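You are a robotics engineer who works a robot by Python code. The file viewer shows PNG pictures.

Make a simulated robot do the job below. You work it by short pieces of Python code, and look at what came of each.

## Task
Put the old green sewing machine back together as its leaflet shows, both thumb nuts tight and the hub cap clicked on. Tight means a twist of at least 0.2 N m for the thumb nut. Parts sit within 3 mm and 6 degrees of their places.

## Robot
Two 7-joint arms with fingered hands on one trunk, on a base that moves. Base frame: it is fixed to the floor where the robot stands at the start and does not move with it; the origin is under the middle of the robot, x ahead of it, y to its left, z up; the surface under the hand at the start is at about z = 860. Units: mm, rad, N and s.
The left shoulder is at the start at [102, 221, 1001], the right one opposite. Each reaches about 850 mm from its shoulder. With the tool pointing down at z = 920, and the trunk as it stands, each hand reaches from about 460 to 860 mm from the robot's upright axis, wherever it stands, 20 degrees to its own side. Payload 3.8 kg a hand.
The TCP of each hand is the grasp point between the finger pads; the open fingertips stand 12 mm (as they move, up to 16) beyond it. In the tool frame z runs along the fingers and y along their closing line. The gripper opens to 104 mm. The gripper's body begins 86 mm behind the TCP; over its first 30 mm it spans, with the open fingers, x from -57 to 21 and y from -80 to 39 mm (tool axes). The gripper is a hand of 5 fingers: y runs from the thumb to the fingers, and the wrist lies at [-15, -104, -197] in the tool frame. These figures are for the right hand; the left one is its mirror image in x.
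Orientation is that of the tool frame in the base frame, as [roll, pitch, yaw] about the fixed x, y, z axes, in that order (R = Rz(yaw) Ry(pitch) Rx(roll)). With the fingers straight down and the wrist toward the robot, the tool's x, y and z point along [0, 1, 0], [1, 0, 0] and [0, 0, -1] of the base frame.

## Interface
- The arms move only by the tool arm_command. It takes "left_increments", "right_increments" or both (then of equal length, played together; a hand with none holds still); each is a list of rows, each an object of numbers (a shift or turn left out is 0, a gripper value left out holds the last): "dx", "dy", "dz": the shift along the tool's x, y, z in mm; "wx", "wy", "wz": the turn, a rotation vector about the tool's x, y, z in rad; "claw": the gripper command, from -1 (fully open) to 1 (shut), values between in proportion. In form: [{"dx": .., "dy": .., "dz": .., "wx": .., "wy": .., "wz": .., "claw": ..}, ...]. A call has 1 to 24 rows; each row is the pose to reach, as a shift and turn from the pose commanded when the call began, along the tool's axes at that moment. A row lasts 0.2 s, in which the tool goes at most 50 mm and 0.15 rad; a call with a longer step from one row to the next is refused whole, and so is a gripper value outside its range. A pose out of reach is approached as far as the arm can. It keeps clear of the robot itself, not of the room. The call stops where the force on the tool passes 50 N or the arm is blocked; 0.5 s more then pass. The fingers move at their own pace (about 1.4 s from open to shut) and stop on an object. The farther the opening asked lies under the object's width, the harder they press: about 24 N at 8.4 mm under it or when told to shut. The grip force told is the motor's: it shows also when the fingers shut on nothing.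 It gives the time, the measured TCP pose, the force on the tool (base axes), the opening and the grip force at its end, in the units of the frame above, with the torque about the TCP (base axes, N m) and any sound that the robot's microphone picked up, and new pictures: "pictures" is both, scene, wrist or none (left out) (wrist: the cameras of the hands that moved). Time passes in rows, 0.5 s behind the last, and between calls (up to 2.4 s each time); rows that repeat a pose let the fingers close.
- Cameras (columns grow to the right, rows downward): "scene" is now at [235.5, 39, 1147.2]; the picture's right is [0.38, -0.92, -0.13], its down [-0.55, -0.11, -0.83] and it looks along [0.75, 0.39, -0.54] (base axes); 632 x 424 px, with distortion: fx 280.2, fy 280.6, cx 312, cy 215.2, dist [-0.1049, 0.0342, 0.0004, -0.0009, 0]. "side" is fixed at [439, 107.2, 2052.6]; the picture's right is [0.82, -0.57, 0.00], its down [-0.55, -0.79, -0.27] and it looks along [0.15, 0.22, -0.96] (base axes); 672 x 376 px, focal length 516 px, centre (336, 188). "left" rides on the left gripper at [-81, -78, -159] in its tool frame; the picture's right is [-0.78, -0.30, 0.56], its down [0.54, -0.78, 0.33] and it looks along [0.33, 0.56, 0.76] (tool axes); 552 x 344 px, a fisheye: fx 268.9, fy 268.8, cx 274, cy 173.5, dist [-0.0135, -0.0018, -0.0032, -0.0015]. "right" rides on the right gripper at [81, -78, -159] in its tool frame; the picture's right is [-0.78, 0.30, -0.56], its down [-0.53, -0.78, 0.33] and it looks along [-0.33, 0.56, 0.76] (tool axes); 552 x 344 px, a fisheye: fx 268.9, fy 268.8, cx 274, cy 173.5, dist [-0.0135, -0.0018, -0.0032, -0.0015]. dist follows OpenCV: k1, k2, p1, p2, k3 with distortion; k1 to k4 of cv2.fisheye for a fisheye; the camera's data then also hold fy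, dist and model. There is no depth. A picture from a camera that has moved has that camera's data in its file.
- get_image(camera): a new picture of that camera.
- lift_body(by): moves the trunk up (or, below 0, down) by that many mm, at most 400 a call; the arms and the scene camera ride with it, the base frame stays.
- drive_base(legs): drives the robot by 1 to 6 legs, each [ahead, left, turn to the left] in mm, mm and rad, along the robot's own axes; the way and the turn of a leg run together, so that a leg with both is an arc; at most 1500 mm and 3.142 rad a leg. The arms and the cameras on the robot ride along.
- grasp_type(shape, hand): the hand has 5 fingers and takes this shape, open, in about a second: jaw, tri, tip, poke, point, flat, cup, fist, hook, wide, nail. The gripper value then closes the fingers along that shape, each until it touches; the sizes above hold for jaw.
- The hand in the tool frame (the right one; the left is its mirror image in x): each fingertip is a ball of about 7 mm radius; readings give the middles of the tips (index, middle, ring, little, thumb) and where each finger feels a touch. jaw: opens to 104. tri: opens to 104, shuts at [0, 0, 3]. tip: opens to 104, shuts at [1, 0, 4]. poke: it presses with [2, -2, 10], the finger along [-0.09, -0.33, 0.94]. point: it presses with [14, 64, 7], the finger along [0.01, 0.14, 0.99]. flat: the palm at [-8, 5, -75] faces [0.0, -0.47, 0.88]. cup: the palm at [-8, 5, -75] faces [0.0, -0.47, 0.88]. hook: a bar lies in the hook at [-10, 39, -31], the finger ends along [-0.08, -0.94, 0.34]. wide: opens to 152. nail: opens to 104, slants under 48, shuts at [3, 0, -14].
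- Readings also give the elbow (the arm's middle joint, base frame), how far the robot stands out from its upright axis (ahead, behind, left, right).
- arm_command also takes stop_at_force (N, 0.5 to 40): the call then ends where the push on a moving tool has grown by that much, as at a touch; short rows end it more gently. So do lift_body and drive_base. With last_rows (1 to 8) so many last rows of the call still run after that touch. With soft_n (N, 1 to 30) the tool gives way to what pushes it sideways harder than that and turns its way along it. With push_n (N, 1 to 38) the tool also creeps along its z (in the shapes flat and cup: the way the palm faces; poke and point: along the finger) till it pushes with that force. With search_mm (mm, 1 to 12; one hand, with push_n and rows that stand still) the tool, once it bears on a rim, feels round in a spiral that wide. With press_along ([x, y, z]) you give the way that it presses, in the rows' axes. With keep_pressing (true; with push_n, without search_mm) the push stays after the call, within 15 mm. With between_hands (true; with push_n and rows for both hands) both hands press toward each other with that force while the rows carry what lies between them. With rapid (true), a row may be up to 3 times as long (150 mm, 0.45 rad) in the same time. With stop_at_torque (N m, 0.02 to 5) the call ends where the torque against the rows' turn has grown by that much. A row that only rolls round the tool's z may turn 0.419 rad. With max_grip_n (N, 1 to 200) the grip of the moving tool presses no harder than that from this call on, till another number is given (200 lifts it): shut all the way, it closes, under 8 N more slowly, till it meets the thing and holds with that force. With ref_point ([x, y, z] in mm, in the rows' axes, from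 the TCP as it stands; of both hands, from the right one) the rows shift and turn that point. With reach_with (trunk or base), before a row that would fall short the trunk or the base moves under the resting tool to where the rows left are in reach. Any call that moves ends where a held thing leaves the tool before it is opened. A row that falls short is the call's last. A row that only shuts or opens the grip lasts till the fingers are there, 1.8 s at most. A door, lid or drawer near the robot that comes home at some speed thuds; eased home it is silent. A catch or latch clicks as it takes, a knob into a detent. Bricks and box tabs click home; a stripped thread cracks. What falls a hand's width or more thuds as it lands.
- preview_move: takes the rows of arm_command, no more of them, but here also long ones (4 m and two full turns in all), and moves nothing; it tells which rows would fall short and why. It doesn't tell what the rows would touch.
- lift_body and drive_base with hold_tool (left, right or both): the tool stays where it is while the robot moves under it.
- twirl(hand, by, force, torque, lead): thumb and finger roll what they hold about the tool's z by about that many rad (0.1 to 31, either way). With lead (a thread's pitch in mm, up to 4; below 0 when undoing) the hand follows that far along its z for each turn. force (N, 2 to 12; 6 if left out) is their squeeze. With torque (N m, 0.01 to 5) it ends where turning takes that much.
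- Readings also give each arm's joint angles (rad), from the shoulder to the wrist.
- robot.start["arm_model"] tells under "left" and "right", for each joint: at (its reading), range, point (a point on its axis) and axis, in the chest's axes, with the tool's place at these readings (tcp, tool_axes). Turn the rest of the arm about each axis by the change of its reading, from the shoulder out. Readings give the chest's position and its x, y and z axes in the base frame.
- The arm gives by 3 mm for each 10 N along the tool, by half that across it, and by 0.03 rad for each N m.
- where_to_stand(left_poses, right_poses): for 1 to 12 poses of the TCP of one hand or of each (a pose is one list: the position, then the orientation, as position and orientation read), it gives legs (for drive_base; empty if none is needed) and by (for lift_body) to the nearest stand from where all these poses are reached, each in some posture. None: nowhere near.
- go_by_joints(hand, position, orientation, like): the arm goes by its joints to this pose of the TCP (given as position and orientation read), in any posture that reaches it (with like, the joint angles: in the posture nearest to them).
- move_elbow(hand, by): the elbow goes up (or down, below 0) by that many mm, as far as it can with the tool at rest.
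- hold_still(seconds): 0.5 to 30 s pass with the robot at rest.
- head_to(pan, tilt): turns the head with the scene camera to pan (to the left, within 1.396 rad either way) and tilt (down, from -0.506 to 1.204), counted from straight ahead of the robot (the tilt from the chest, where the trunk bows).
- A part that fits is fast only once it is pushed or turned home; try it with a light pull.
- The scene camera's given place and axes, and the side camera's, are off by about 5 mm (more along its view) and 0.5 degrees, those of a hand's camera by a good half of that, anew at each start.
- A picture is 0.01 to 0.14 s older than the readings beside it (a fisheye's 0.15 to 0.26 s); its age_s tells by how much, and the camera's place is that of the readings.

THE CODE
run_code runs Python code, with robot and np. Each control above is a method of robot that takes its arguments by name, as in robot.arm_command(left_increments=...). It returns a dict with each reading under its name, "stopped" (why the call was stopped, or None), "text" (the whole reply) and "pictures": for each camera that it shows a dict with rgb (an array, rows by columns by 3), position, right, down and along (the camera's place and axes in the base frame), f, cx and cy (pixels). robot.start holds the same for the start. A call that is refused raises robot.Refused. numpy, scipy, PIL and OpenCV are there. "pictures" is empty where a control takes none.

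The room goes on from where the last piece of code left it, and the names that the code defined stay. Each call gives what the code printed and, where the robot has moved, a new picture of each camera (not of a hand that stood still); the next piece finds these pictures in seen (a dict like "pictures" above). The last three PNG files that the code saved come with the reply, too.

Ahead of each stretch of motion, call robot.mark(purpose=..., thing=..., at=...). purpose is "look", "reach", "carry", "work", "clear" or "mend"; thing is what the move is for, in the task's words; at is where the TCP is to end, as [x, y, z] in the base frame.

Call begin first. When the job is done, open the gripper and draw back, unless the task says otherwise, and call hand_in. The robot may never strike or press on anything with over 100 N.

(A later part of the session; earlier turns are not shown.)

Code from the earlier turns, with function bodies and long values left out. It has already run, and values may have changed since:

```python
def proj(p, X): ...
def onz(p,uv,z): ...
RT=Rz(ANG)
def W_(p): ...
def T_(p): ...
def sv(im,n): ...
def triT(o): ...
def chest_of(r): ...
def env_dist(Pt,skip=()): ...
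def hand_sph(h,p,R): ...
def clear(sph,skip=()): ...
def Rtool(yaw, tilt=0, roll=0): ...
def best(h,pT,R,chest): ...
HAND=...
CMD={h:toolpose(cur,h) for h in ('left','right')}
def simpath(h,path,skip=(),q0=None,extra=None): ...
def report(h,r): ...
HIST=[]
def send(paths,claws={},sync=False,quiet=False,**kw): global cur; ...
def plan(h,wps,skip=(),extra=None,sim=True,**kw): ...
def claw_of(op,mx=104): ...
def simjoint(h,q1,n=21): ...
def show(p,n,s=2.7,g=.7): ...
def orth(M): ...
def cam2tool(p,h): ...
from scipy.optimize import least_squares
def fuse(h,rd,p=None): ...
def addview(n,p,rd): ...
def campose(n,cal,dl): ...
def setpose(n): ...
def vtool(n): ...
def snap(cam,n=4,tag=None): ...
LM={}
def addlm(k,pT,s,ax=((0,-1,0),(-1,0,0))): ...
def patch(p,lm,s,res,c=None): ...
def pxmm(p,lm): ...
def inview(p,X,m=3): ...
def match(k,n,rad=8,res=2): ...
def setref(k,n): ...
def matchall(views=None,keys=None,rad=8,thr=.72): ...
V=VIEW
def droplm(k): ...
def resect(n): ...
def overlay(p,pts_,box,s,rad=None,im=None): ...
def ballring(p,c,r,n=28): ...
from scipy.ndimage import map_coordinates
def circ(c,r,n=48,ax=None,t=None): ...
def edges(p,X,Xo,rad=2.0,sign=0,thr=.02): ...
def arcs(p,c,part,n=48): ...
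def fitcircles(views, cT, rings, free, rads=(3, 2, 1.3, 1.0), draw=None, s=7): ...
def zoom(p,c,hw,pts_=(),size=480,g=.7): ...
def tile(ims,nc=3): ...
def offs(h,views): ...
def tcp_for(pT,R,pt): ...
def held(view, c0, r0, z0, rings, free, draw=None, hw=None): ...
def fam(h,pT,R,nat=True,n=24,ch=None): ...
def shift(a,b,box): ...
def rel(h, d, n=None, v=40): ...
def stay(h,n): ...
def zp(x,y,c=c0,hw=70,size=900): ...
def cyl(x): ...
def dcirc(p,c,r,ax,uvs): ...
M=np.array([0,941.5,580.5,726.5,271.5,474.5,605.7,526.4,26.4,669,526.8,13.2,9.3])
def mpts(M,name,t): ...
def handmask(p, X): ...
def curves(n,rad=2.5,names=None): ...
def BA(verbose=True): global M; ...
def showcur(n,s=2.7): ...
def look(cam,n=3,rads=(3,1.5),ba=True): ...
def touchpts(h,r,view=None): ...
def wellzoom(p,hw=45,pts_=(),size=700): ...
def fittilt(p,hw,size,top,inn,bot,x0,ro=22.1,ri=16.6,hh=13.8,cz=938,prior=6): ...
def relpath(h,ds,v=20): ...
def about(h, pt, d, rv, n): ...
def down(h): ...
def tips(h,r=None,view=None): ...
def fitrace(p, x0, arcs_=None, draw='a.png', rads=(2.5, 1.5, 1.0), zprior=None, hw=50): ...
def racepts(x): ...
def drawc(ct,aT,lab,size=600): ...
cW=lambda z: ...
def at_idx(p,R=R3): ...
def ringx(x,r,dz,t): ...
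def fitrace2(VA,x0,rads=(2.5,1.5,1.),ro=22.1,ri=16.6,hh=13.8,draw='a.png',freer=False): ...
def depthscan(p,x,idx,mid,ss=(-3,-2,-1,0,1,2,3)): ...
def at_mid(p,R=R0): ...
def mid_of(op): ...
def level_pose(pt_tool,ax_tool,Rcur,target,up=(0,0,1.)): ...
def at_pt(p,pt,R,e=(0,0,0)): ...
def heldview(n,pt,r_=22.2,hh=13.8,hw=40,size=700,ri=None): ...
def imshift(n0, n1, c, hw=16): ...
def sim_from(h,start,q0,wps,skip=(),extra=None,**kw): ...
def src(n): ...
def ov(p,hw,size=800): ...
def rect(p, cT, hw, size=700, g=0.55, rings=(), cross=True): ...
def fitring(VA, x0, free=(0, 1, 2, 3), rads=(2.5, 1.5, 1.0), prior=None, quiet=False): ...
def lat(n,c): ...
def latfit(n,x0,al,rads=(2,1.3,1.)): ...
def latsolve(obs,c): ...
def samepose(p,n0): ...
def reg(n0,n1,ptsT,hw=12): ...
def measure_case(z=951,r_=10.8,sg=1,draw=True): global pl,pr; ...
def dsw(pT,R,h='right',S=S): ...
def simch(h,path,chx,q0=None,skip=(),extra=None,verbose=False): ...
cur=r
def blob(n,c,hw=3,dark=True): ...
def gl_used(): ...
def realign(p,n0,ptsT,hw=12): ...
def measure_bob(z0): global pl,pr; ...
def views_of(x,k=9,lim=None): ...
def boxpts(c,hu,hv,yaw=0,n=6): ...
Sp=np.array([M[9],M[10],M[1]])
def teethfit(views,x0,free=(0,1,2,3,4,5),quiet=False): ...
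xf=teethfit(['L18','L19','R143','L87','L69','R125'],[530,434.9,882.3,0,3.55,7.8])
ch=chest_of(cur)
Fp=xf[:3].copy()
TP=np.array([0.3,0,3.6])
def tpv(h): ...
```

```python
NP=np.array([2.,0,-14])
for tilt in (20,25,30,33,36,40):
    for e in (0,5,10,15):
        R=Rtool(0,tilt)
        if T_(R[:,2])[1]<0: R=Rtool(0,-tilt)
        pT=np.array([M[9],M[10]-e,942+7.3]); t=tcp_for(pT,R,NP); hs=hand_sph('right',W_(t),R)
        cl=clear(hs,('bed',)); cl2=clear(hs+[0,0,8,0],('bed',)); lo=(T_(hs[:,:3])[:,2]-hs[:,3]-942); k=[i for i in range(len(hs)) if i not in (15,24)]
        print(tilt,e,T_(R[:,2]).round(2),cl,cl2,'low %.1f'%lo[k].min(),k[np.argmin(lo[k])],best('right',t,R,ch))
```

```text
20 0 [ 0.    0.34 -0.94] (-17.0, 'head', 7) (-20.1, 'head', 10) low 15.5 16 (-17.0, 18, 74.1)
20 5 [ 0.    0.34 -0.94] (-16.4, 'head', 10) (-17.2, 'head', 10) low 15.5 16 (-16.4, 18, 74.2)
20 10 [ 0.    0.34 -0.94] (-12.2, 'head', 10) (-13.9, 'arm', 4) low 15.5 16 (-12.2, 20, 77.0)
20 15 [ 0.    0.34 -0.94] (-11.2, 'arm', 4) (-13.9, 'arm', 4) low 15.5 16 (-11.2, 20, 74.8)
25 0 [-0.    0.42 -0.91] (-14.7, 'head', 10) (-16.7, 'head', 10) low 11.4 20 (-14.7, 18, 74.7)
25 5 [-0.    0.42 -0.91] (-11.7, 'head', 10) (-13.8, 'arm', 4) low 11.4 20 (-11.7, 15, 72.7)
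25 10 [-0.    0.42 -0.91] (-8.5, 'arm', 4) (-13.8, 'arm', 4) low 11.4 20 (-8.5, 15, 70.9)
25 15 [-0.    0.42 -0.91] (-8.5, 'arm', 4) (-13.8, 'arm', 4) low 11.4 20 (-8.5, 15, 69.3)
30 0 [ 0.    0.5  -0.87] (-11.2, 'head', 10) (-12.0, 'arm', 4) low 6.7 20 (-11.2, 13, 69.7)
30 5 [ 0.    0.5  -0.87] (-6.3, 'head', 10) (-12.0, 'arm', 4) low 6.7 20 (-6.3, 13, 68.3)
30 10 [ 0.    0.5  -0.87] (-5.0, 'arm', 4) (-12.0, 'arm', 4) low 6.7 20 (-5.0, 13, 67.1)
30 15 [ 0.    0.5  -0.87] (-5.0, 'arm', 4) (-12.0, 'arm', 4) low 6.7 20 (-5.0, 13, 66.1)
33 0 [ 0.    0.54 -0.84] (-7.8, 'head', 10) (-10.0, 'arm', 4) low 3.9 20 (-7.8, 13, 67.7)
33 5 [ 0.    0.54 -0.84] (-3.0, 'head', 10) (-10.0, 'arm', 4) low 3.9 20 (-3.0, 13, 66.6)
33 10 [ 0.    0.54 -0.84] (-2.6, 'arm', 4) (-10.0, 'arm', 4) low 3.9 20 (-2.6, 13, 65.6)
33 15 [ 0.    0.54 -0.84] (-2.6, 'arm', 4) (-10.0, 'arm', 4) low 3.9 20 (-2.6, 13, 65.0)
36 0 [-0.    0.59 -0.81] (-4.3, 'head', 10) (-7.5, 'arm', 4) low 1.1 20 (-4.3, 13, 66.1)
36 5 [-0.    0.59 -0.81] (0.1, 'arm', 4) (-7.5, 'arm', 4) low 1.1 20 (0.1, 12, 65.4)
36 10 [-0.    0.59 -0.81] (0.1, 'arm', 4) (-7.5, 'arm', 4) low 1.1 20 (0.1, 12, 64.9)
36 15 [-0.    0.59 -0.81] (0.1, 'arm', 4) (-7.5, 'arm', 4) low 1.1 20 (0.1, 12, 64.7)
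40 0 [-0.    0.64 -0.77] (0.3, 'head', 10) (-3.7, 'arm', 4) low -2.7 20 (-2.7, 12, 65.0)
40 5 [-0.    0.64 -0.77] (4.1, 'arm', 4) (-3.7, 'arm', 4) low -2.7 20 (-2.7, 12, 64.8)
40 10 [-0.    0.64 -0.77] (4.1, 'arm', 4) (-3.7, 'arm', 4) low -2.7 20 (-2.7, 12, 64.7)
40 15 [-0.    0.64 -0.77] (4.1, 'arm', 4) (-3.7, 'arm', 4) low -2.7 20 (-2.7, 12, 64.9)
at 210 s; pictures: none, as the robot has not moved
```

```python
NPl=np.array([-2.,0,-14])
for tilt in (20,25,30,33,36):
    for e in (0,5,10,15,20):
        R=Rtool(0,tilt)
        if T_(R[:,2])[1]>0: R=Rtool(0,-tilt)
        pT=np.array([M[9],M[10]+e,942+7.3]); t=tcp_for(pT,R,NPl); hs=hand_sph('left',W_(t),R)
        cl=clear(hs,('bed',)); cl2=clear(hs+[0,0,8,0],('bed',)); lo=(T_(hs[:,:3])[:,2]-hs[:,3]-942); k=[i for i in range(len(hs)) if i not in (15,24)]
        print(tilt,e,T_(R[:,2]).round(2),cl,cl2,'low %.1f'%lo[k].min(),k[np.argmin(lo[k])])
Hd=np.array([678,530,1020.]); ns=views_of(Hd); print([(n,int(np.linalg.norm(V[n]['position']-W_(Hd)))) for n in ns][:30])
sv(tile([zoom(V[n],proj(V[n],W_([678,480,1040])),70,[],760) for n in ['R130','R133']],2),'a.png')
Pp=np.array([557,137,875.])
sv(tile([rect(V[n],Pp,50,600) for n in ['R130','R133','S129']],3),'b.png')
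```

```text
20 0 [-0.   -0.34 -0.94] (-23.7, 'head', 7) (-23.7, 'head', 7) low 15.5 16
20 5 [-0.   -0.34 -0.94] (-18.7, 'head', 7) (-20.1, 'head', 10) low 15.5 16
20 10 [-0.   -0.34 -0.94] (-16.4, 'head', 10) (-18.9, 'head', 10) low 15.5 16
20 15 [-0.   -0.34 -0.94] (-13.9, 'head', 10) (-13.9, 'head', 10) low 15.5 16
20 20 [-0.   -0.34 -0.94] (-8.9, 'head', 10) (-8.9, 'head', 10) low 15.5 16
25 0 [ 0.   -0.42 -0.91] (-17.3, 'head', 7) (-20.1, 'head', 10) low 11.4 20
25 5 [ 0.   -0.42 -0.91] (-14.7, 'head', 10) (-18.4, 'head', 10) low 11.4 20
25 10 [ 0.   -0.42 -0.91] (-13.4, 'head', 10) (-13.4, 'head', 10) low 11.4 20
25 15 [ 0.   -0.42 -0.91] (-8.4, 'head', 10) (-8.4, 'head', 10) low 11.4 20
25 20 [ 0.   -0.42 -0.91] (-3.4, 'head', 10) (-3.4, 'head', 10) low 11.4 20
30 0 [-0.   -0.5  -0.87] (-12.5, 'head', 10) (-18.1, 'head', 10) low 6.7 20
30 5 [-0.   -0.5  -0.87] (-12.5, 'head', 10) (-13.1, 'head', 10) low 6.7 20
30 10 [-0.   -0.5  -0.87] (-8.0, 'head', 10) (-8.1, 'head', 10) low 6.7 20
30 15 [-0.   -0.5  -0.87] (-3.1, 'head', 10) (-3.1, 'head', 10) low 6.7 20
30 20 [-0.   -0.5  -0.87] (-1.9, 'shirt', 2) (-1.9, 'shirt', 2) low 6.7 20
33 0 [-0.   -0.54 -0.84] (-10.9, 'head', 10) (-15.0, 'head', 10) low 3.9 20
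33 5 [-0.   -0.54 -0.84] (-9.3, 'head', 10) (-10.0, 'head', 10) low 3.9 20
33 10 [-0.   -0.54 -0.84] (-4.7, 'head', 10) (-5.0, 'head', 10) low 3.9 20
33 15 [-0.   -0.54 -0.84] (-2.0, 'shirt', 2) (-2.0, 'shirt', 2) low 3.9 20
33 20 [-0.   -0.54 -0.84] (-4.1, 'shirt', 2) (-4.8, 'shirt', 3) low 3.9 20
36 0 [ 0.   -0.59 -0.81] (-9.1, 'head', 10) (-11.9, 'head', 10) low 1.1 20
36 5 [ 0.   -0.59 -0.81] (-5.8, 'head', 10) (-6.9, 'head', 10) low 1.1 20
36 10 [ 0.   -0.59 -0.81] (-2.0, 'shirt', 2) (-2.0, 'shirt', 2) low 1.1 20
36 15 [ 0.   -0.59 -0.81] (-4.1, 'shirt', 2) (-4.1, 'shirt', 2) low 1.1 20
36 20 [ 0.   -0.59 -0.81] (-6.0, 'shirt', 3) (-8.3, 'shirt', 3) low 1.1 20
[('S10', 570), ('S104', 571), ('S64', 571), ('S14', 571), ('S25', 571), ('S22', 571), ('S50', 571), ('S6', 571), ('S59', 571), ('S5', 579), ('S129', 599), ('D23', 1180), ('D26', 1180), ('D29', 1180), ('D33', 1180), ('D36', 1180), ('D38', 1180), ('D41', 1180), ('D43', 1180), ('D45', 1180), ('D47', 1180), ('D49', 1180), ('D55', 1180), ('D58', 1180), ('D63', 1180), ('D66', 1180), ('D103', 1180), ('D0', 1180), ('S1', 692), ('S0', 702)]
at 210 s; pictures: a.png, b.png
```

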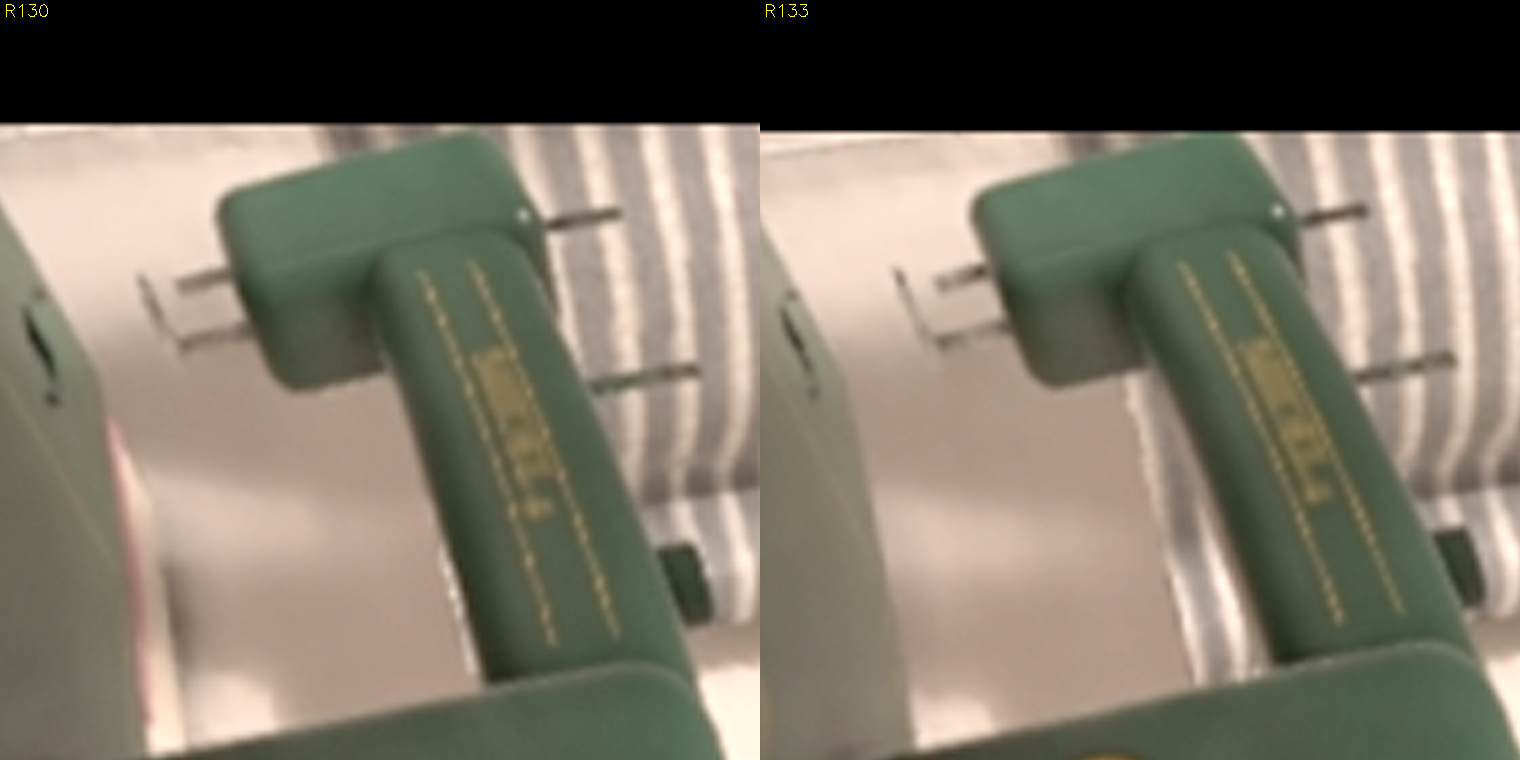

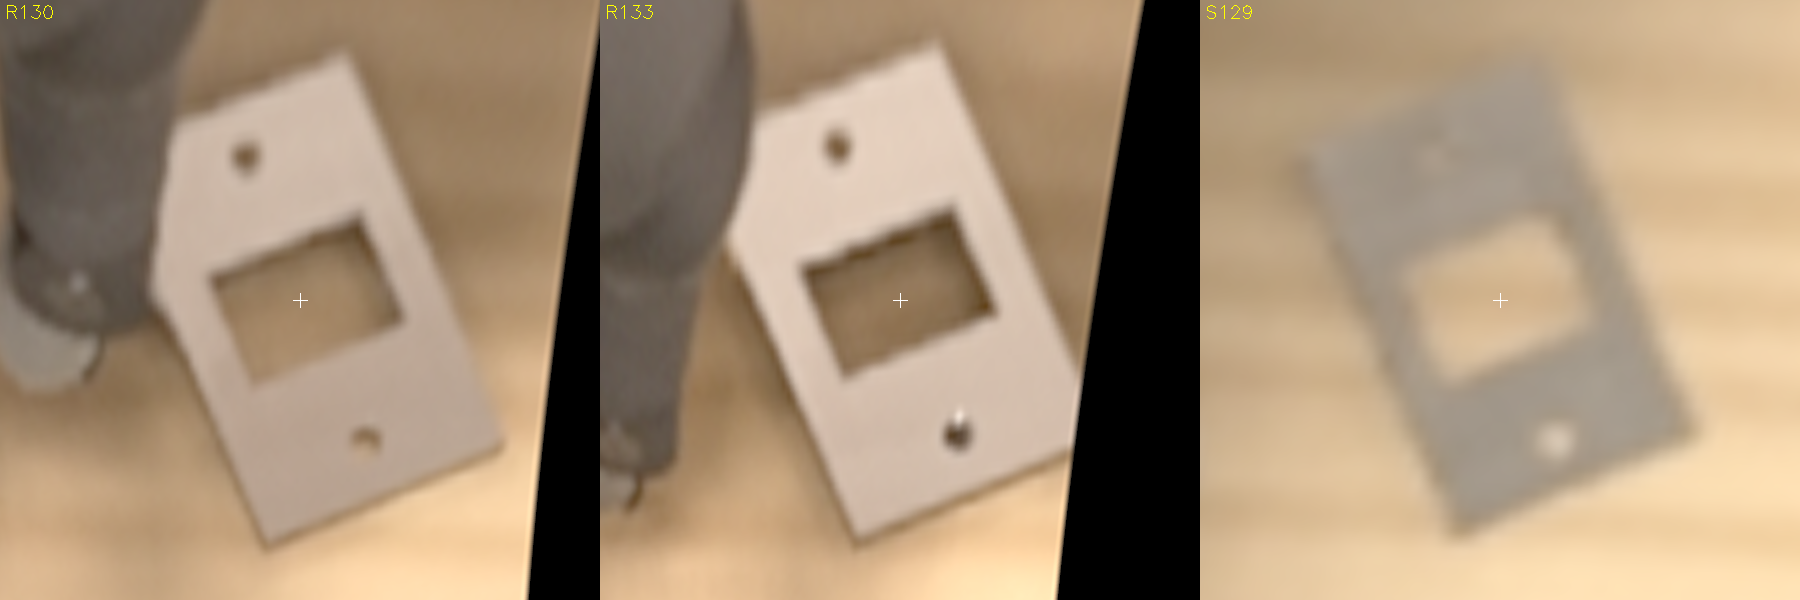

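```python
for tilt in (20,25,30,33,36):
    for eu in (0,-5,-9):
        R=Rtool(90,-tilt)
        pT=np.array([M[9]+eu,M[10]+22.3,945+7.3]); t=tcp_for(pT,R,NPl); hs=hand_sph('left',W_(t),R)
        cl=clear(hs,('bed',)); cl2=clear(hs+[0,0,4,0],('bed',)); lo=(T_(hs[:,:3])[:,2]-hs[:,3]-945); k=[i for i in range(len(hs)) if i not in (15,24)]
        d=env_dist(T_(hs[:,:3]),())['head']-hs[:,3]
        print(tilt,eu,cl,cl2,'low %.1f'%lo[k].min(),k[np.argmin(lo[k])],[(int(i),round(float(d[i]),1)) for i in np.argsort(d)[:5]])
show(V['L128'],'a.png')
```

```text
20 0 (-11.7, 'head', 22) (-11.7, 'head', 22) low 15.5 16 [(22, -11.7), (7, -9.7), (4, -4.7), (10, 4.4), (3, 5.4)]
20 -5 (-13.2, 'stud2', 25) (-13.2, 'stud2', 25) low 15.5 16 [(22, -6.7), (7, -4.7), (4, 0.3), (10, 4.7), (23, 8.0)]
20 -9 (-17.2, 'stud2', 25) (-17.2, 'stud2', 25) low 15.5 16 [(22, -2.7), (7, -0.7), (4, 4.3), (10, 5.8), (23, 8.8)]
25 0 (-23.5, 'stud2', 25) (-23.5, 'stud2', 25) low 11.4 20 [(22, -6.1), (7, -3.3), (4, 2.9), (10, 4.8), (23, 9.4)]
25 -5 (-23.5, 'stud2', 25) (-23.5, 'stud2', 25) low 11.4 20 [(22, -1.1), (7, 1.7), (10, 6.4), (4, 7.9), (23, 10.0)]
25 -9 (-19.5, 'stud2', 25) (-19.5, 'stud2', 25) low 11.4 20 [(22, 2.9), (7, 5.7), (10, 8.5), (23, 11.3), (4, 11.9)]
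30 0 (-13.1, 'stud2', 25) (-13.1, 'stud2', 25) low 6.7 20 [(22, -0.6), (7, 2.9), (10, 6.6), (4, 10.1), (23, 11.4)]
30 -5 (-8.1, 'stud2', 25) (-8.1, 'stud2', 25) low 6.7 20 [(22, 4.4), (7, 7.9), (10, 9.3), (23, 12.7), (4, 15.1)]
30 -9 (-4.1, 'stud2', 25) (-4.1, 'stud2', 25) low 6.7 20 [(22, 8.4), (7, 11.9), (10, 12.0), (23, 14.3), (14, 18.8)]
33 0 (-3.9, 'stud2', 25) (-3.9, 'stud2', 25) low 3.9 20 [(22, 2.5), (7, 6.5), (10, 8.2), (23, 12.9), (4, 14.3)]
33 -5 (1.1, 'stud2', 25) (-2.4, 'foot', 24) low 3.9 20 [(22, 7.5), (10, 11.4), (7, 11.5), (23, 14.4), (14, 18.9)]
33 -9 (2.9, 'foot', 24) (-0.3, 'foot', 24) low 3.9 20 [(22, 11.5), (10, 14.3), (7, 15.5), (23, 16.2), (14, 19.9)]
36 0 (1.7, 'foot', 24) (-2.3, 'foot', 24) low 1.1 20 [(22, 5.5), (7, 9.9), (10, 10.1), (23, 14.6), (4, 18.4)]
36 -5 (2.0, 'foot', 24) (-1.7, 'foot', 24) low 1.1 20 [(22, 10.5), (10, 13.6), (7, 14.9), (23, 16.3), (14, 20.0)]
36 -9 (3.6, 'foot', 24) (0.4, 'foot', 24) low 1.1 20 [(22, 14.5), (10, 16.7), (23, 18.2), (7, 18.9), (14, 21.2)]
at 210 s; pictures: a.png
```

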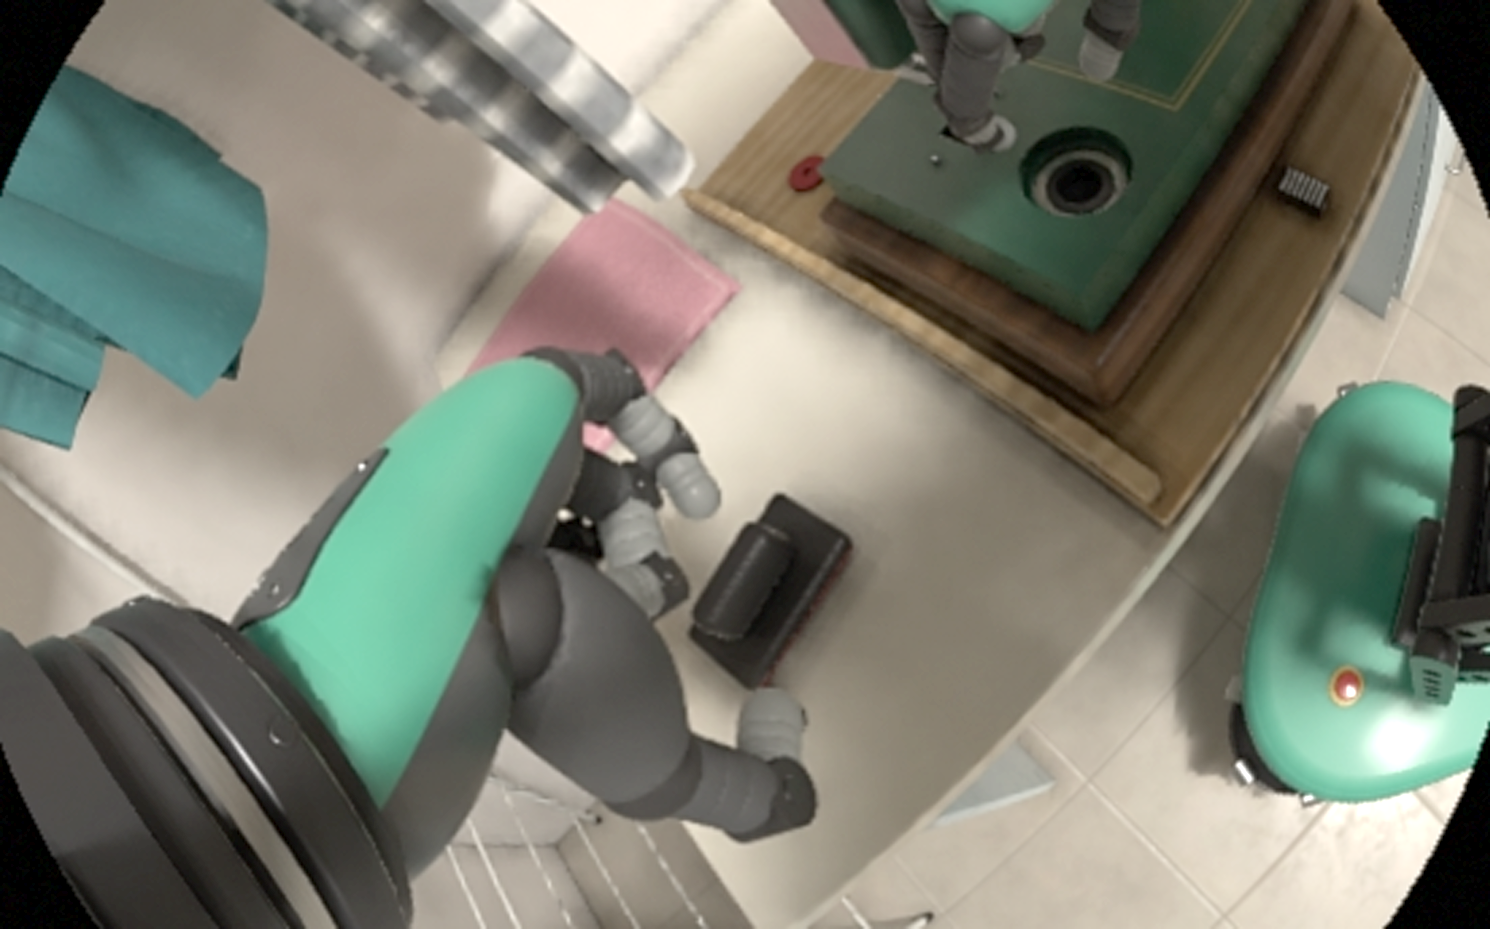

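```python
Cp=np.array([796,-62,885.]); ns=views_of(Cp); print([(n,int(np.linalg.norm(V[n]['position']-W_(Cp)))) for n in ns][:12])
sv(tile([zoom(V[n],proj(V[n],W_(Cp)),26,[circ(W_([796,-62,876]),26,24)],500) for n in ns[:6]]),'a.png')
p0=T_(CMD['right'][0]); Rc_=Rtool(0,-20)
wr=[(p0+[-1,0,22],None),([575,480,985],Rtool(68,-16)),([570,340,975],Rtool(50,-8)),([610,170,960],Rtool(25,-12)),([730,0,965],Rtool(5,-20)),(tcp_for(Cp+[0,0,45],Rc_,TP),Rc_)]
pathR=plan('right',wr,v=230,blend=25); simpath('right',pathR[2:])
Rf=Rtool(92.3,-44); TPl=tpv('left')
wl=[([505,620,1000],Rtool(35,-20)),([500,490,950],Rtool(80,-40)),at_pt(Fp+[-8,0,36],TPl,Rf),at_pt(Fp+[0,0,16],TPl,Rf)]
pathL=plan('left',wl,v=200,blend=25)
```

```text
[('S0', 608), ('D23', 1220), ('D26', 1220), ('D29', 1220), ('D33', 1220), ('D36', 1220), ('D38', 1220), ('D41', 1220), ('D43', 1220), ('D45', 1220), ('D47', 1220), ('D49', 1220)]
 sim right rows 18 ik True hand (11.9, 'pins', 15, 17) arm (73.2, 'pillar', 7, 0) jmargin 0.04 elbow [ 486. -117. 1357.] q [ 0.28  1.55 -1.07  1.74  0.29 -0.7   1.32]
 preview: every row is in reach
 sim right rows 16 ik True hand (11.9, 'pins', 15, 15) arm (102.9, 'pillar', 7, 0) jmargin 0.04 elbow [ 486. -117. 1357.] q [ 0.27  1.55 -1.06  1.74  0.29 -0.7   1.32]
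 sim left rows 20 ik True hand (34.3, 'table', 18, 19) arm (185.5, 'table', 11, 19) jmargin 0.01 elbow [  97.  388. 1180.] q [-0.79 -0.39 -0.55  1.68 -1.8  -0.9   2.64]
 preview: every row is in reach
at 210 s; pictures: scene, side, a.png
```

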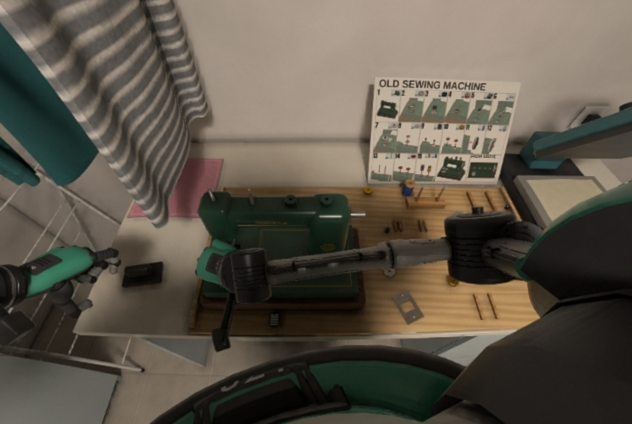

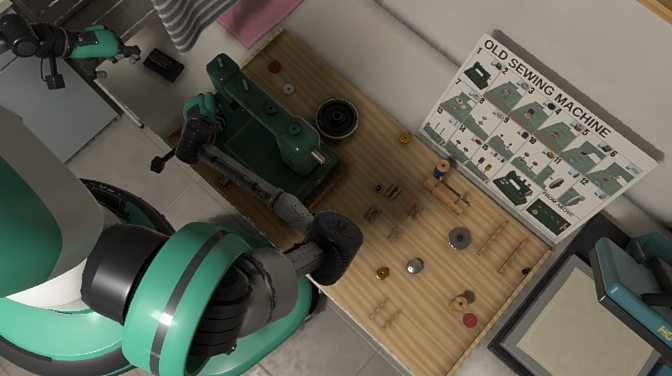

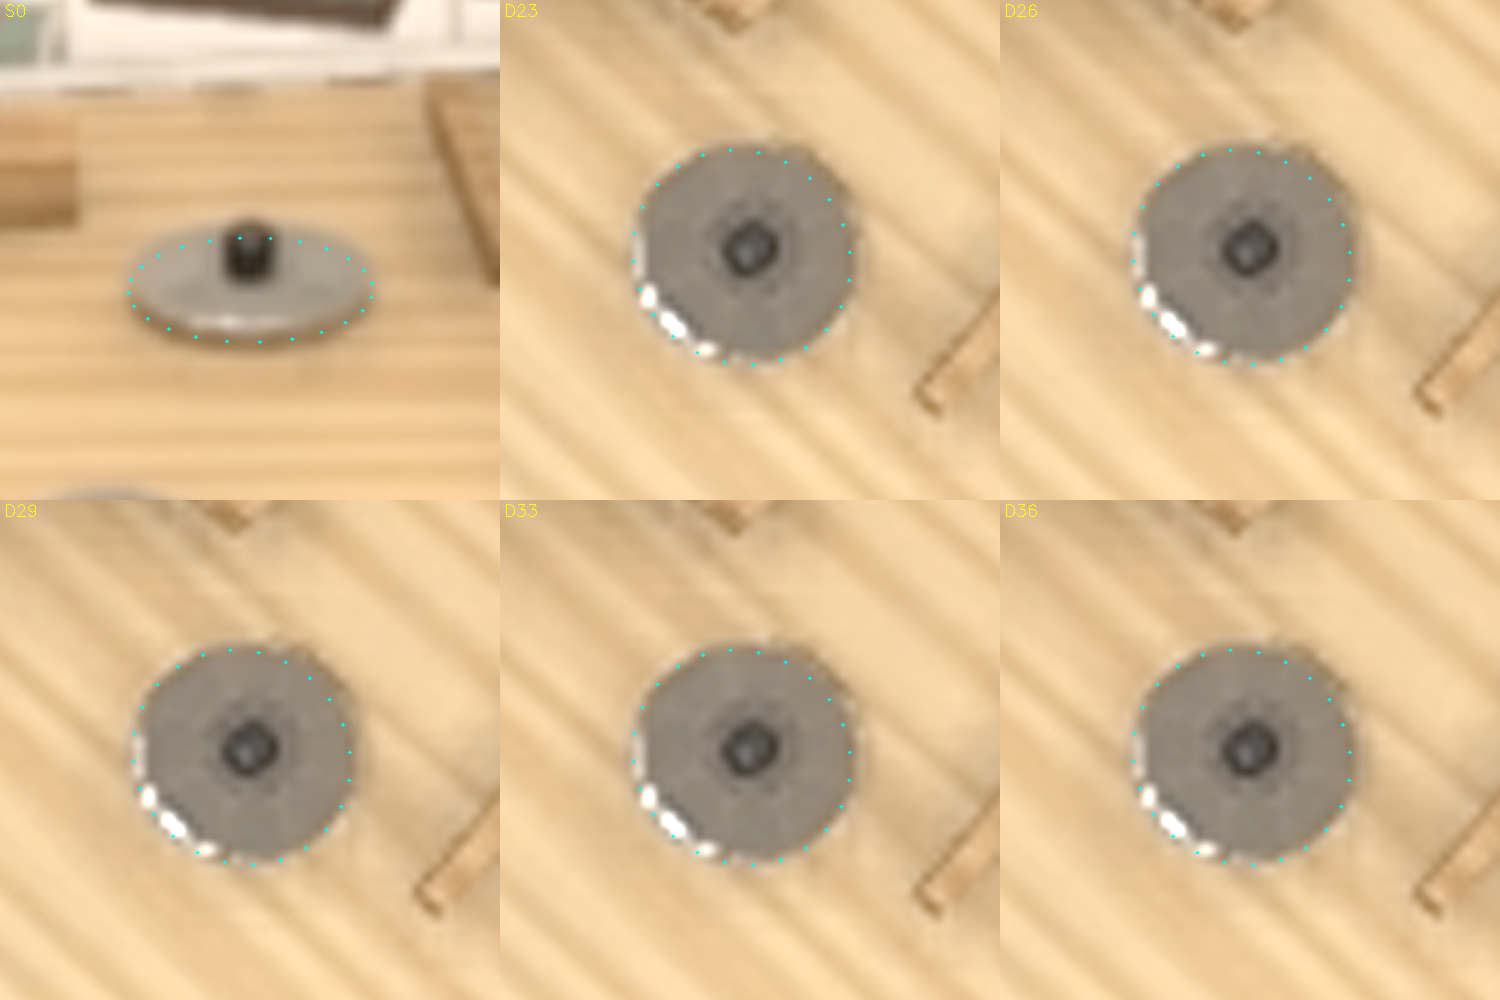

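```python
Rc_=Rtool(-10,-20)
wr[-2]=([730,0,965],Rtool(0,-20)); wr[-1]=(tcp_for(Cp+[0,0,45],Rc_,TP),Rc_)
pathR=plan('right',wr,v=230,blend=25)
robot.mark(purpose='reach',thing='feed dog',at=[float(x) for x in pathL[-1][0]])
r=robot.grasp_type(shape='tip',hand='left'); cur=r; HIST.append(r); report('left',r)
pl_=[CMD['left']]*2+pathL+[pathL[-1]]
dm=min(np.min(np.linalg.norm(hand_sph('left',*a)[:,None,:3]-hand_sph('right',*b)[None,:,:3],axis=2)) for a,b in zip(pl_,pathR+[pathR[-1]]*9)); print('min hand distance',dm,len(pl_))
if dm>150:
    r=send({'right':pathR,'left':pl_},{'left':claw_of(30),'right':claw_of(26)})
    if not r['stopped']: CMD['right']=pathR[-1]; CMD['left']=pathL[-1]
    pl=look('left',4); pr=look('right',4)
```

```text
sim right rows 18 ik True hand (12.4, 'head', 13, 0) arm (73.2, 'pillar', 7, 0) jmargin 0.04 elbow [ 490. -113. 1344.] q [ 0.31  1.5  -1.05  1.73  0.37 -0.86  1.36]
 preview: every row is in reach
left t=211.0 T [ 538.6   735.41 1023.9 ] yaw -19.7 z [ 0.01 -0.   -1.  ] F [ 0.2  -0.04  0.6 ] Tq [ 0.02 -0.01  0.03] open 90.7 grip 0.1 stop: None | cmd-meas [ 1.4  -0.41  1.1 ] 0.57
    {'right_touch': [[3.2, 26.4, 5.6], None, None, None, None]}
min hand distance 155.0602252157615 23
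right t=217.3 T [792.78 -60.62 933.5 ] yaw -10.5 z [-0.06 -0.34 -0.94] F [ 0.2  -0.04  0.2 ] Tq [-0.07 -0.02  0.  ] open 25.9 grip 0.1 stop: None | cmd-meas [ 3.38 -0.44 -0.01] 0.52
    {"left joints allow a turn about the tool's z of": [0.175, -0.175], "right joints allow a turn about the tool's z of": [2.793, -0.524]}
left t=217.3 T [528.59 435.58 899.7 ] yaw 92.6 z [ 0.7   0.03 -0.71] F [ 0.33 -0.79  0.1 ] Tq [-0.04  0.05  0.  ] open 28.4 grip 0.1 stop: None | cmd-meas [-1.31 -0.09  0.37] 0.8
    {"left joints allow a turn about the tool's z of": [0.175, -0.175], "right joints allow a turn about the tool's z of": [2.793, -0.524]}
view L163
 tcp [528.99 435.29 900.4 ] cmd-act [-1.71  0.2  -0.33] tilt [702.53  27.48] pts 2 crv 120
view R164
 tcp [793.13 -60.77 934.08] cmd-act [ 3.03 -0.29 -0.59] tilt [ -64.29 -336.62] pts 4 crv 0
at 217 s; pictures: scene, right, left, side
```

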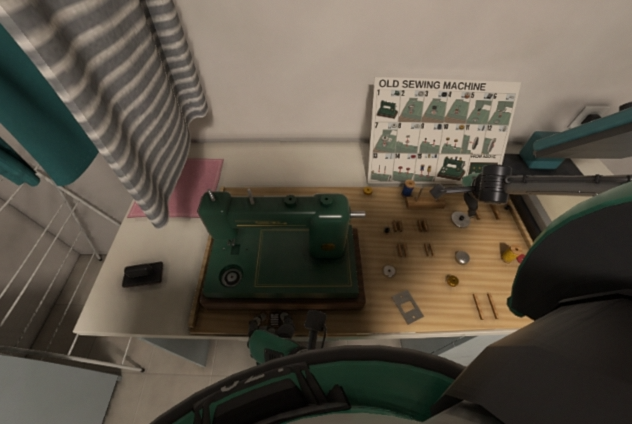

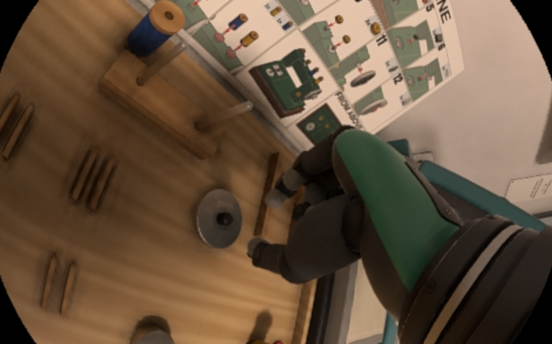

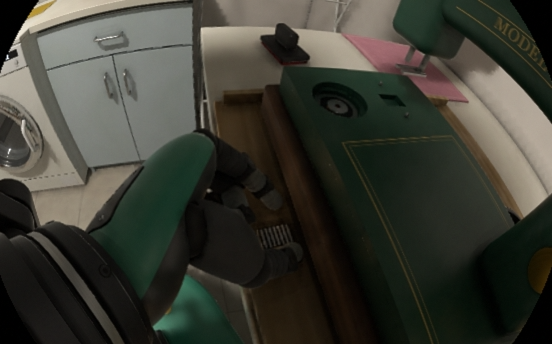

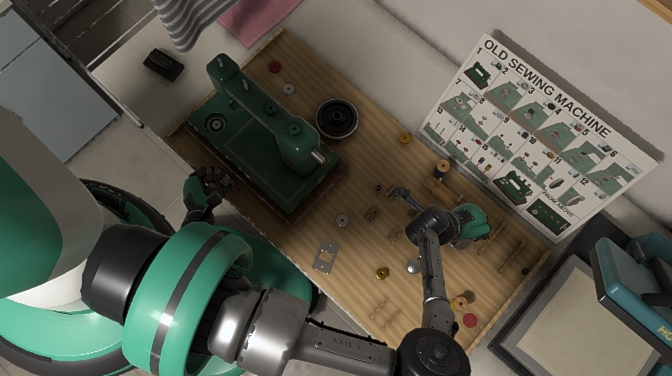

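```python
n='L163'; t_,R_=vtool(n); print('tool pt',T_(t_+R_@TPl)); print(tips('left',view=n)[[0,4]], cur['left_fingertips'])
sv(tile([zoom(V[n],proj(V[n],W_(Fp)),40,[boxpts(Fp,12.6,8.8,2.3)],800),zoom(V[n],proj(V[n],W_([670,527,975])),60,[boxpts([675,529.5,974],17,8.5),boxpts([678,530.5,1010],27,29.5)],800)],2),'a.png')
sv(rect(V[n],Fp,22,700),'b.png')
```

```text
tool pt [531.76 435.4  898.08]
[[531.53 457.11 897.42]
 [532.48 412.21 898.6 ]] [[-0.4, 21.7, 4.5], [9.0, -4.0, -47.0], [25.3, -7.0, -56.4], [36.2, -7.9, -61.6], [-0.4, -23.2, 3.1]]
at 217 s; pictures: a.png, b.png
```

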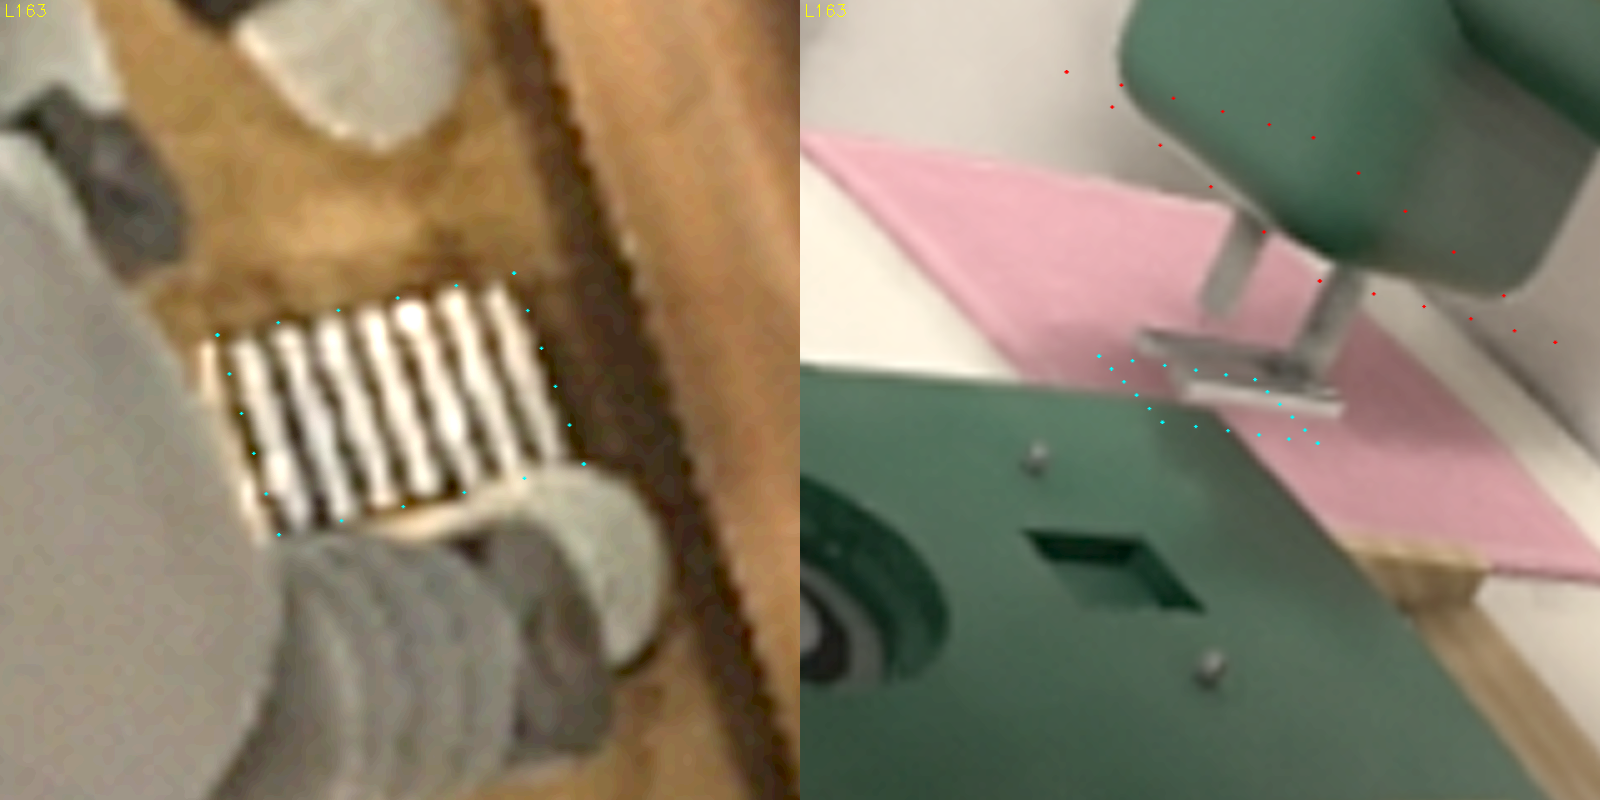

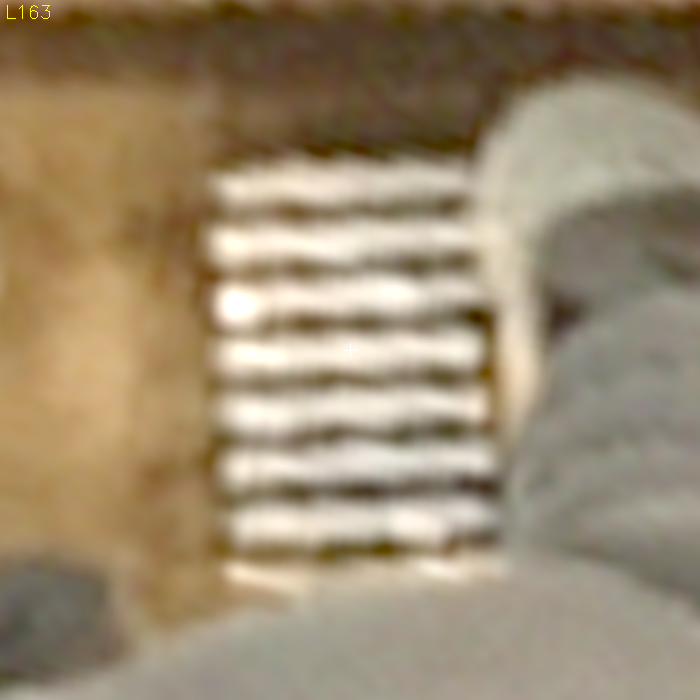

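```python
pa=relpath('left',[[-1.7,0.3,-15.6]],v=25)
r=send({'left':pa},{'left':claw_of(25)},stop_at_force=4)
if not r['stopped']: CMD['left']=pa[-1]
pl=look('left',4); n=pl['name']; t_,R_=vtool(n); print('tool pt',T_(t_+R_@TPl)); print(tips('left',view=n)[[0,4]])
sv(tile([zoom(V[n],proj(V[n],W_(Fp)),40,[boxpts(Fp,12.6,8.8,2.3)],800),rect(V[n],Fp,22,800)],2),'a.png')
```

```text
left t=218.8 T [526.67 435.7  883.6 ] yaw 92.4 z [ 0.7   0.03 -0.71] F [ 0.41  0.01 -0.9 ] Tq [-0.01  0.02 -0.02] open 26.2 grip 0.1 stop: None | cmd-meas [-1.09  0.08  0.87] 0.74
    {"left joints allow a turn about the tool's z of": [0.175, -0.175]}
view L165
 tcp [527.06 435.49 884.99] cmd-act [-1.48  0.29 -0.51] tilt [702.16  27.3 ] pts 3 crv 121
tool pt [529.8  435.6  882.64]
[[529.79 454.42 883.21]
 [529.88 415.28 882.78]]
at 219 s; pictures: scene, left, side, a.png
```

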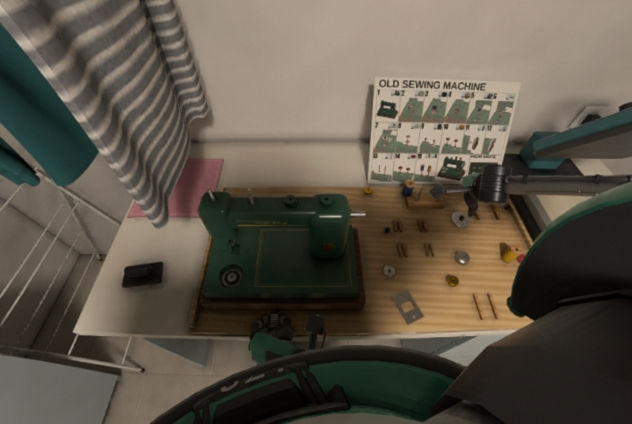

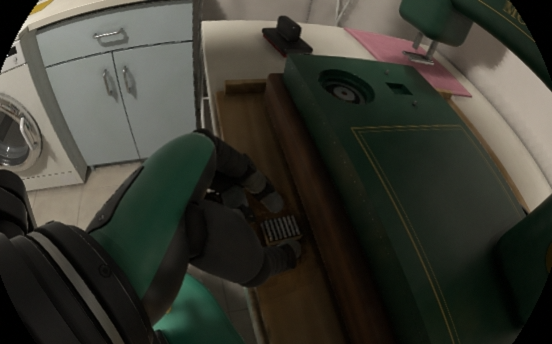

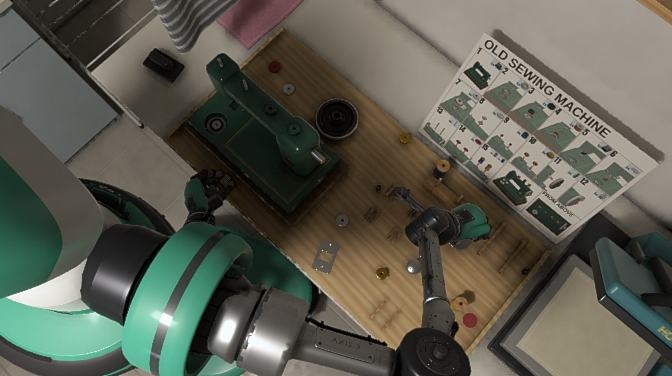

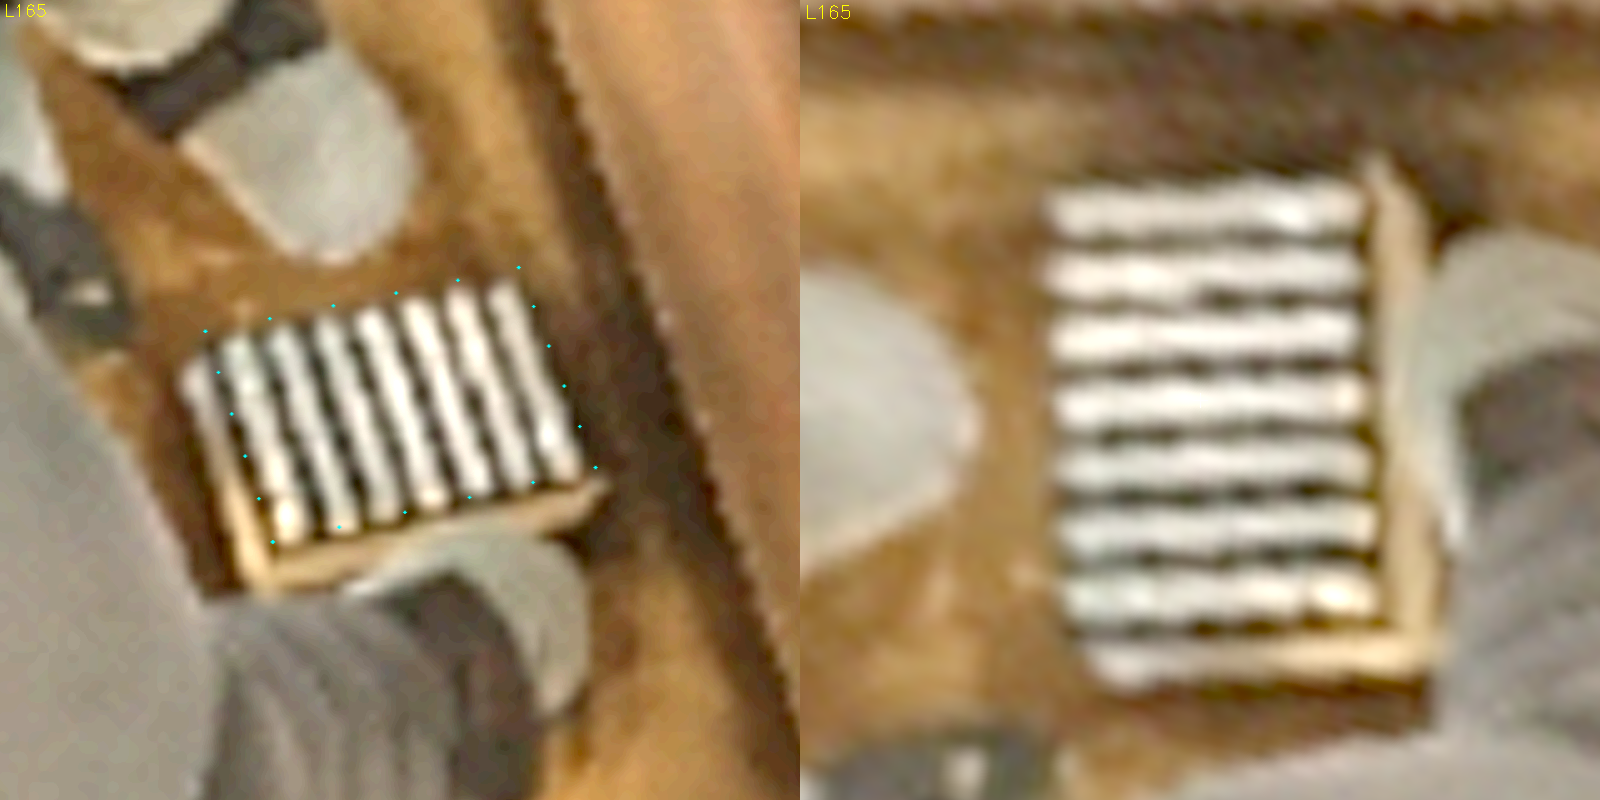

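```python
LM['feedtop']['gone']=True
r=send({'left':stay('left',1)},{'left':1},max_grip_n=4)
pl=look('left',5); n=pl['name']; t_,R_=vtool(n); print('tool pt',T_(t_+R_@TPl)); print(tips('left',view=n)[[0,4]]); print(touchpts('left',r,n))
def teethfit(views,x0,free=(0,1,2,3,4,5),quiet=False,bl=(-8.6,8.6),tilt=(0,0)):
    a,b=np.meshgrid(np.linspace(-12.2,12.2,85),np.linspace(bl[0],bl[1],44),indexing='ij'); a=a.ravel(); b=b.ravel()
    G={n:V[n]['rgb'].astype(float).mean(2) for n in views}; x0=np.r_[np.array(x0,float),tilt][:8]; free=list(free)
    def f(y):
        x=x0.copy(); x[free]+=y; ca,sa=np.cos(np.radians(x[3])),np.sin(np.radians(x[3]))
        X=np.c_[x[0]+a*ca-b*sa,x[1]+a*sa+b*ca,x[2]+a*np.radians(x[6])+b*np.radians(x[7])]@RT.T; out=[]
        mdl=sum(np.exp(-.5*((a-k*x[4])/.85)**2) for k in range(-3,4))/(1+np.exp((np.abs(b)-x[5])/.35)); m_=(mdl-mdl.mean())/mdl.std()
        for n in views:
            uv=proj(V[n],X); I=map_coordinates(G[n],[uv[:,1],uv[:,0]],order=3); out.append((I-I.mean())/I.std()-m_)
        return np.concatenate(out)
    so=least_squares(f,np.zeros(len(free)),jac='3-point',loss='soft_l1'); x=x0.copy(); x[free]+=so.x
    if not quiet: print(x.round(2),'rms %.2f'%np.sqrt((so.fun**2).mean()))
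    return x
xa=teethfit(['L165'],xf[:6],(0,1,3),bl=(-8.9,9.2)); xb=teethfit([n],xf[:6],(0,1,3),bl=(-8.9,9.2))
sv(tile([zoom(V[n],proj(V[n],W_(Fp)),40,[boxpts(xb[:3],12.6,8.8,xb[3])],800),rect(V[n],Fp,22,800)],2),'a.png')
```

```text
left t=220.1 T [526.65 435.61 884.1 ] yaw 92.4 z [ 0.7   0.03 -0.71] F [ 0.39 -0.09  0.8 ] Tq [-0.02 -0.05  0.02] open 11.8 grip 4.5 stop: None | cmd-meas [-1.07  0.18  0.37] 0.77
    {'left_mean force': [0.03, 0.11, 0.29], 'left_touch': [[0.2, 9.5, 5.3], None, None, None, [0.8, -9.1, 5.5]], 'right_mean force': [0.02, -0.28, 0.16], "left joints allow a turn about the tool's z of": [0.175, -0.175]}
view L166
 tcp [526.98 435.25 884.51] cmd-act [-1.4   0.53 -0.04] tilt [701.7  26.6] pts 2 crv 122
tool pt [529.72 435.36 882.16]
[[529.47 449.76 882.6 ]
 [529.3  420.13 882.87]]
[array([530.15, 444.88, 880.56]), None, None, None, array([530.65, 426.28, 880.07])]
[529.98 435.02 881.69   1.97   3.52   8.38   0.     0.  ] rms 0.41
[529.61 435.78 881.69   1.12   3.52   8.38   0.     0.  ] rms 0.67
at 220 s; pictures: scene, left, side, a.png
```

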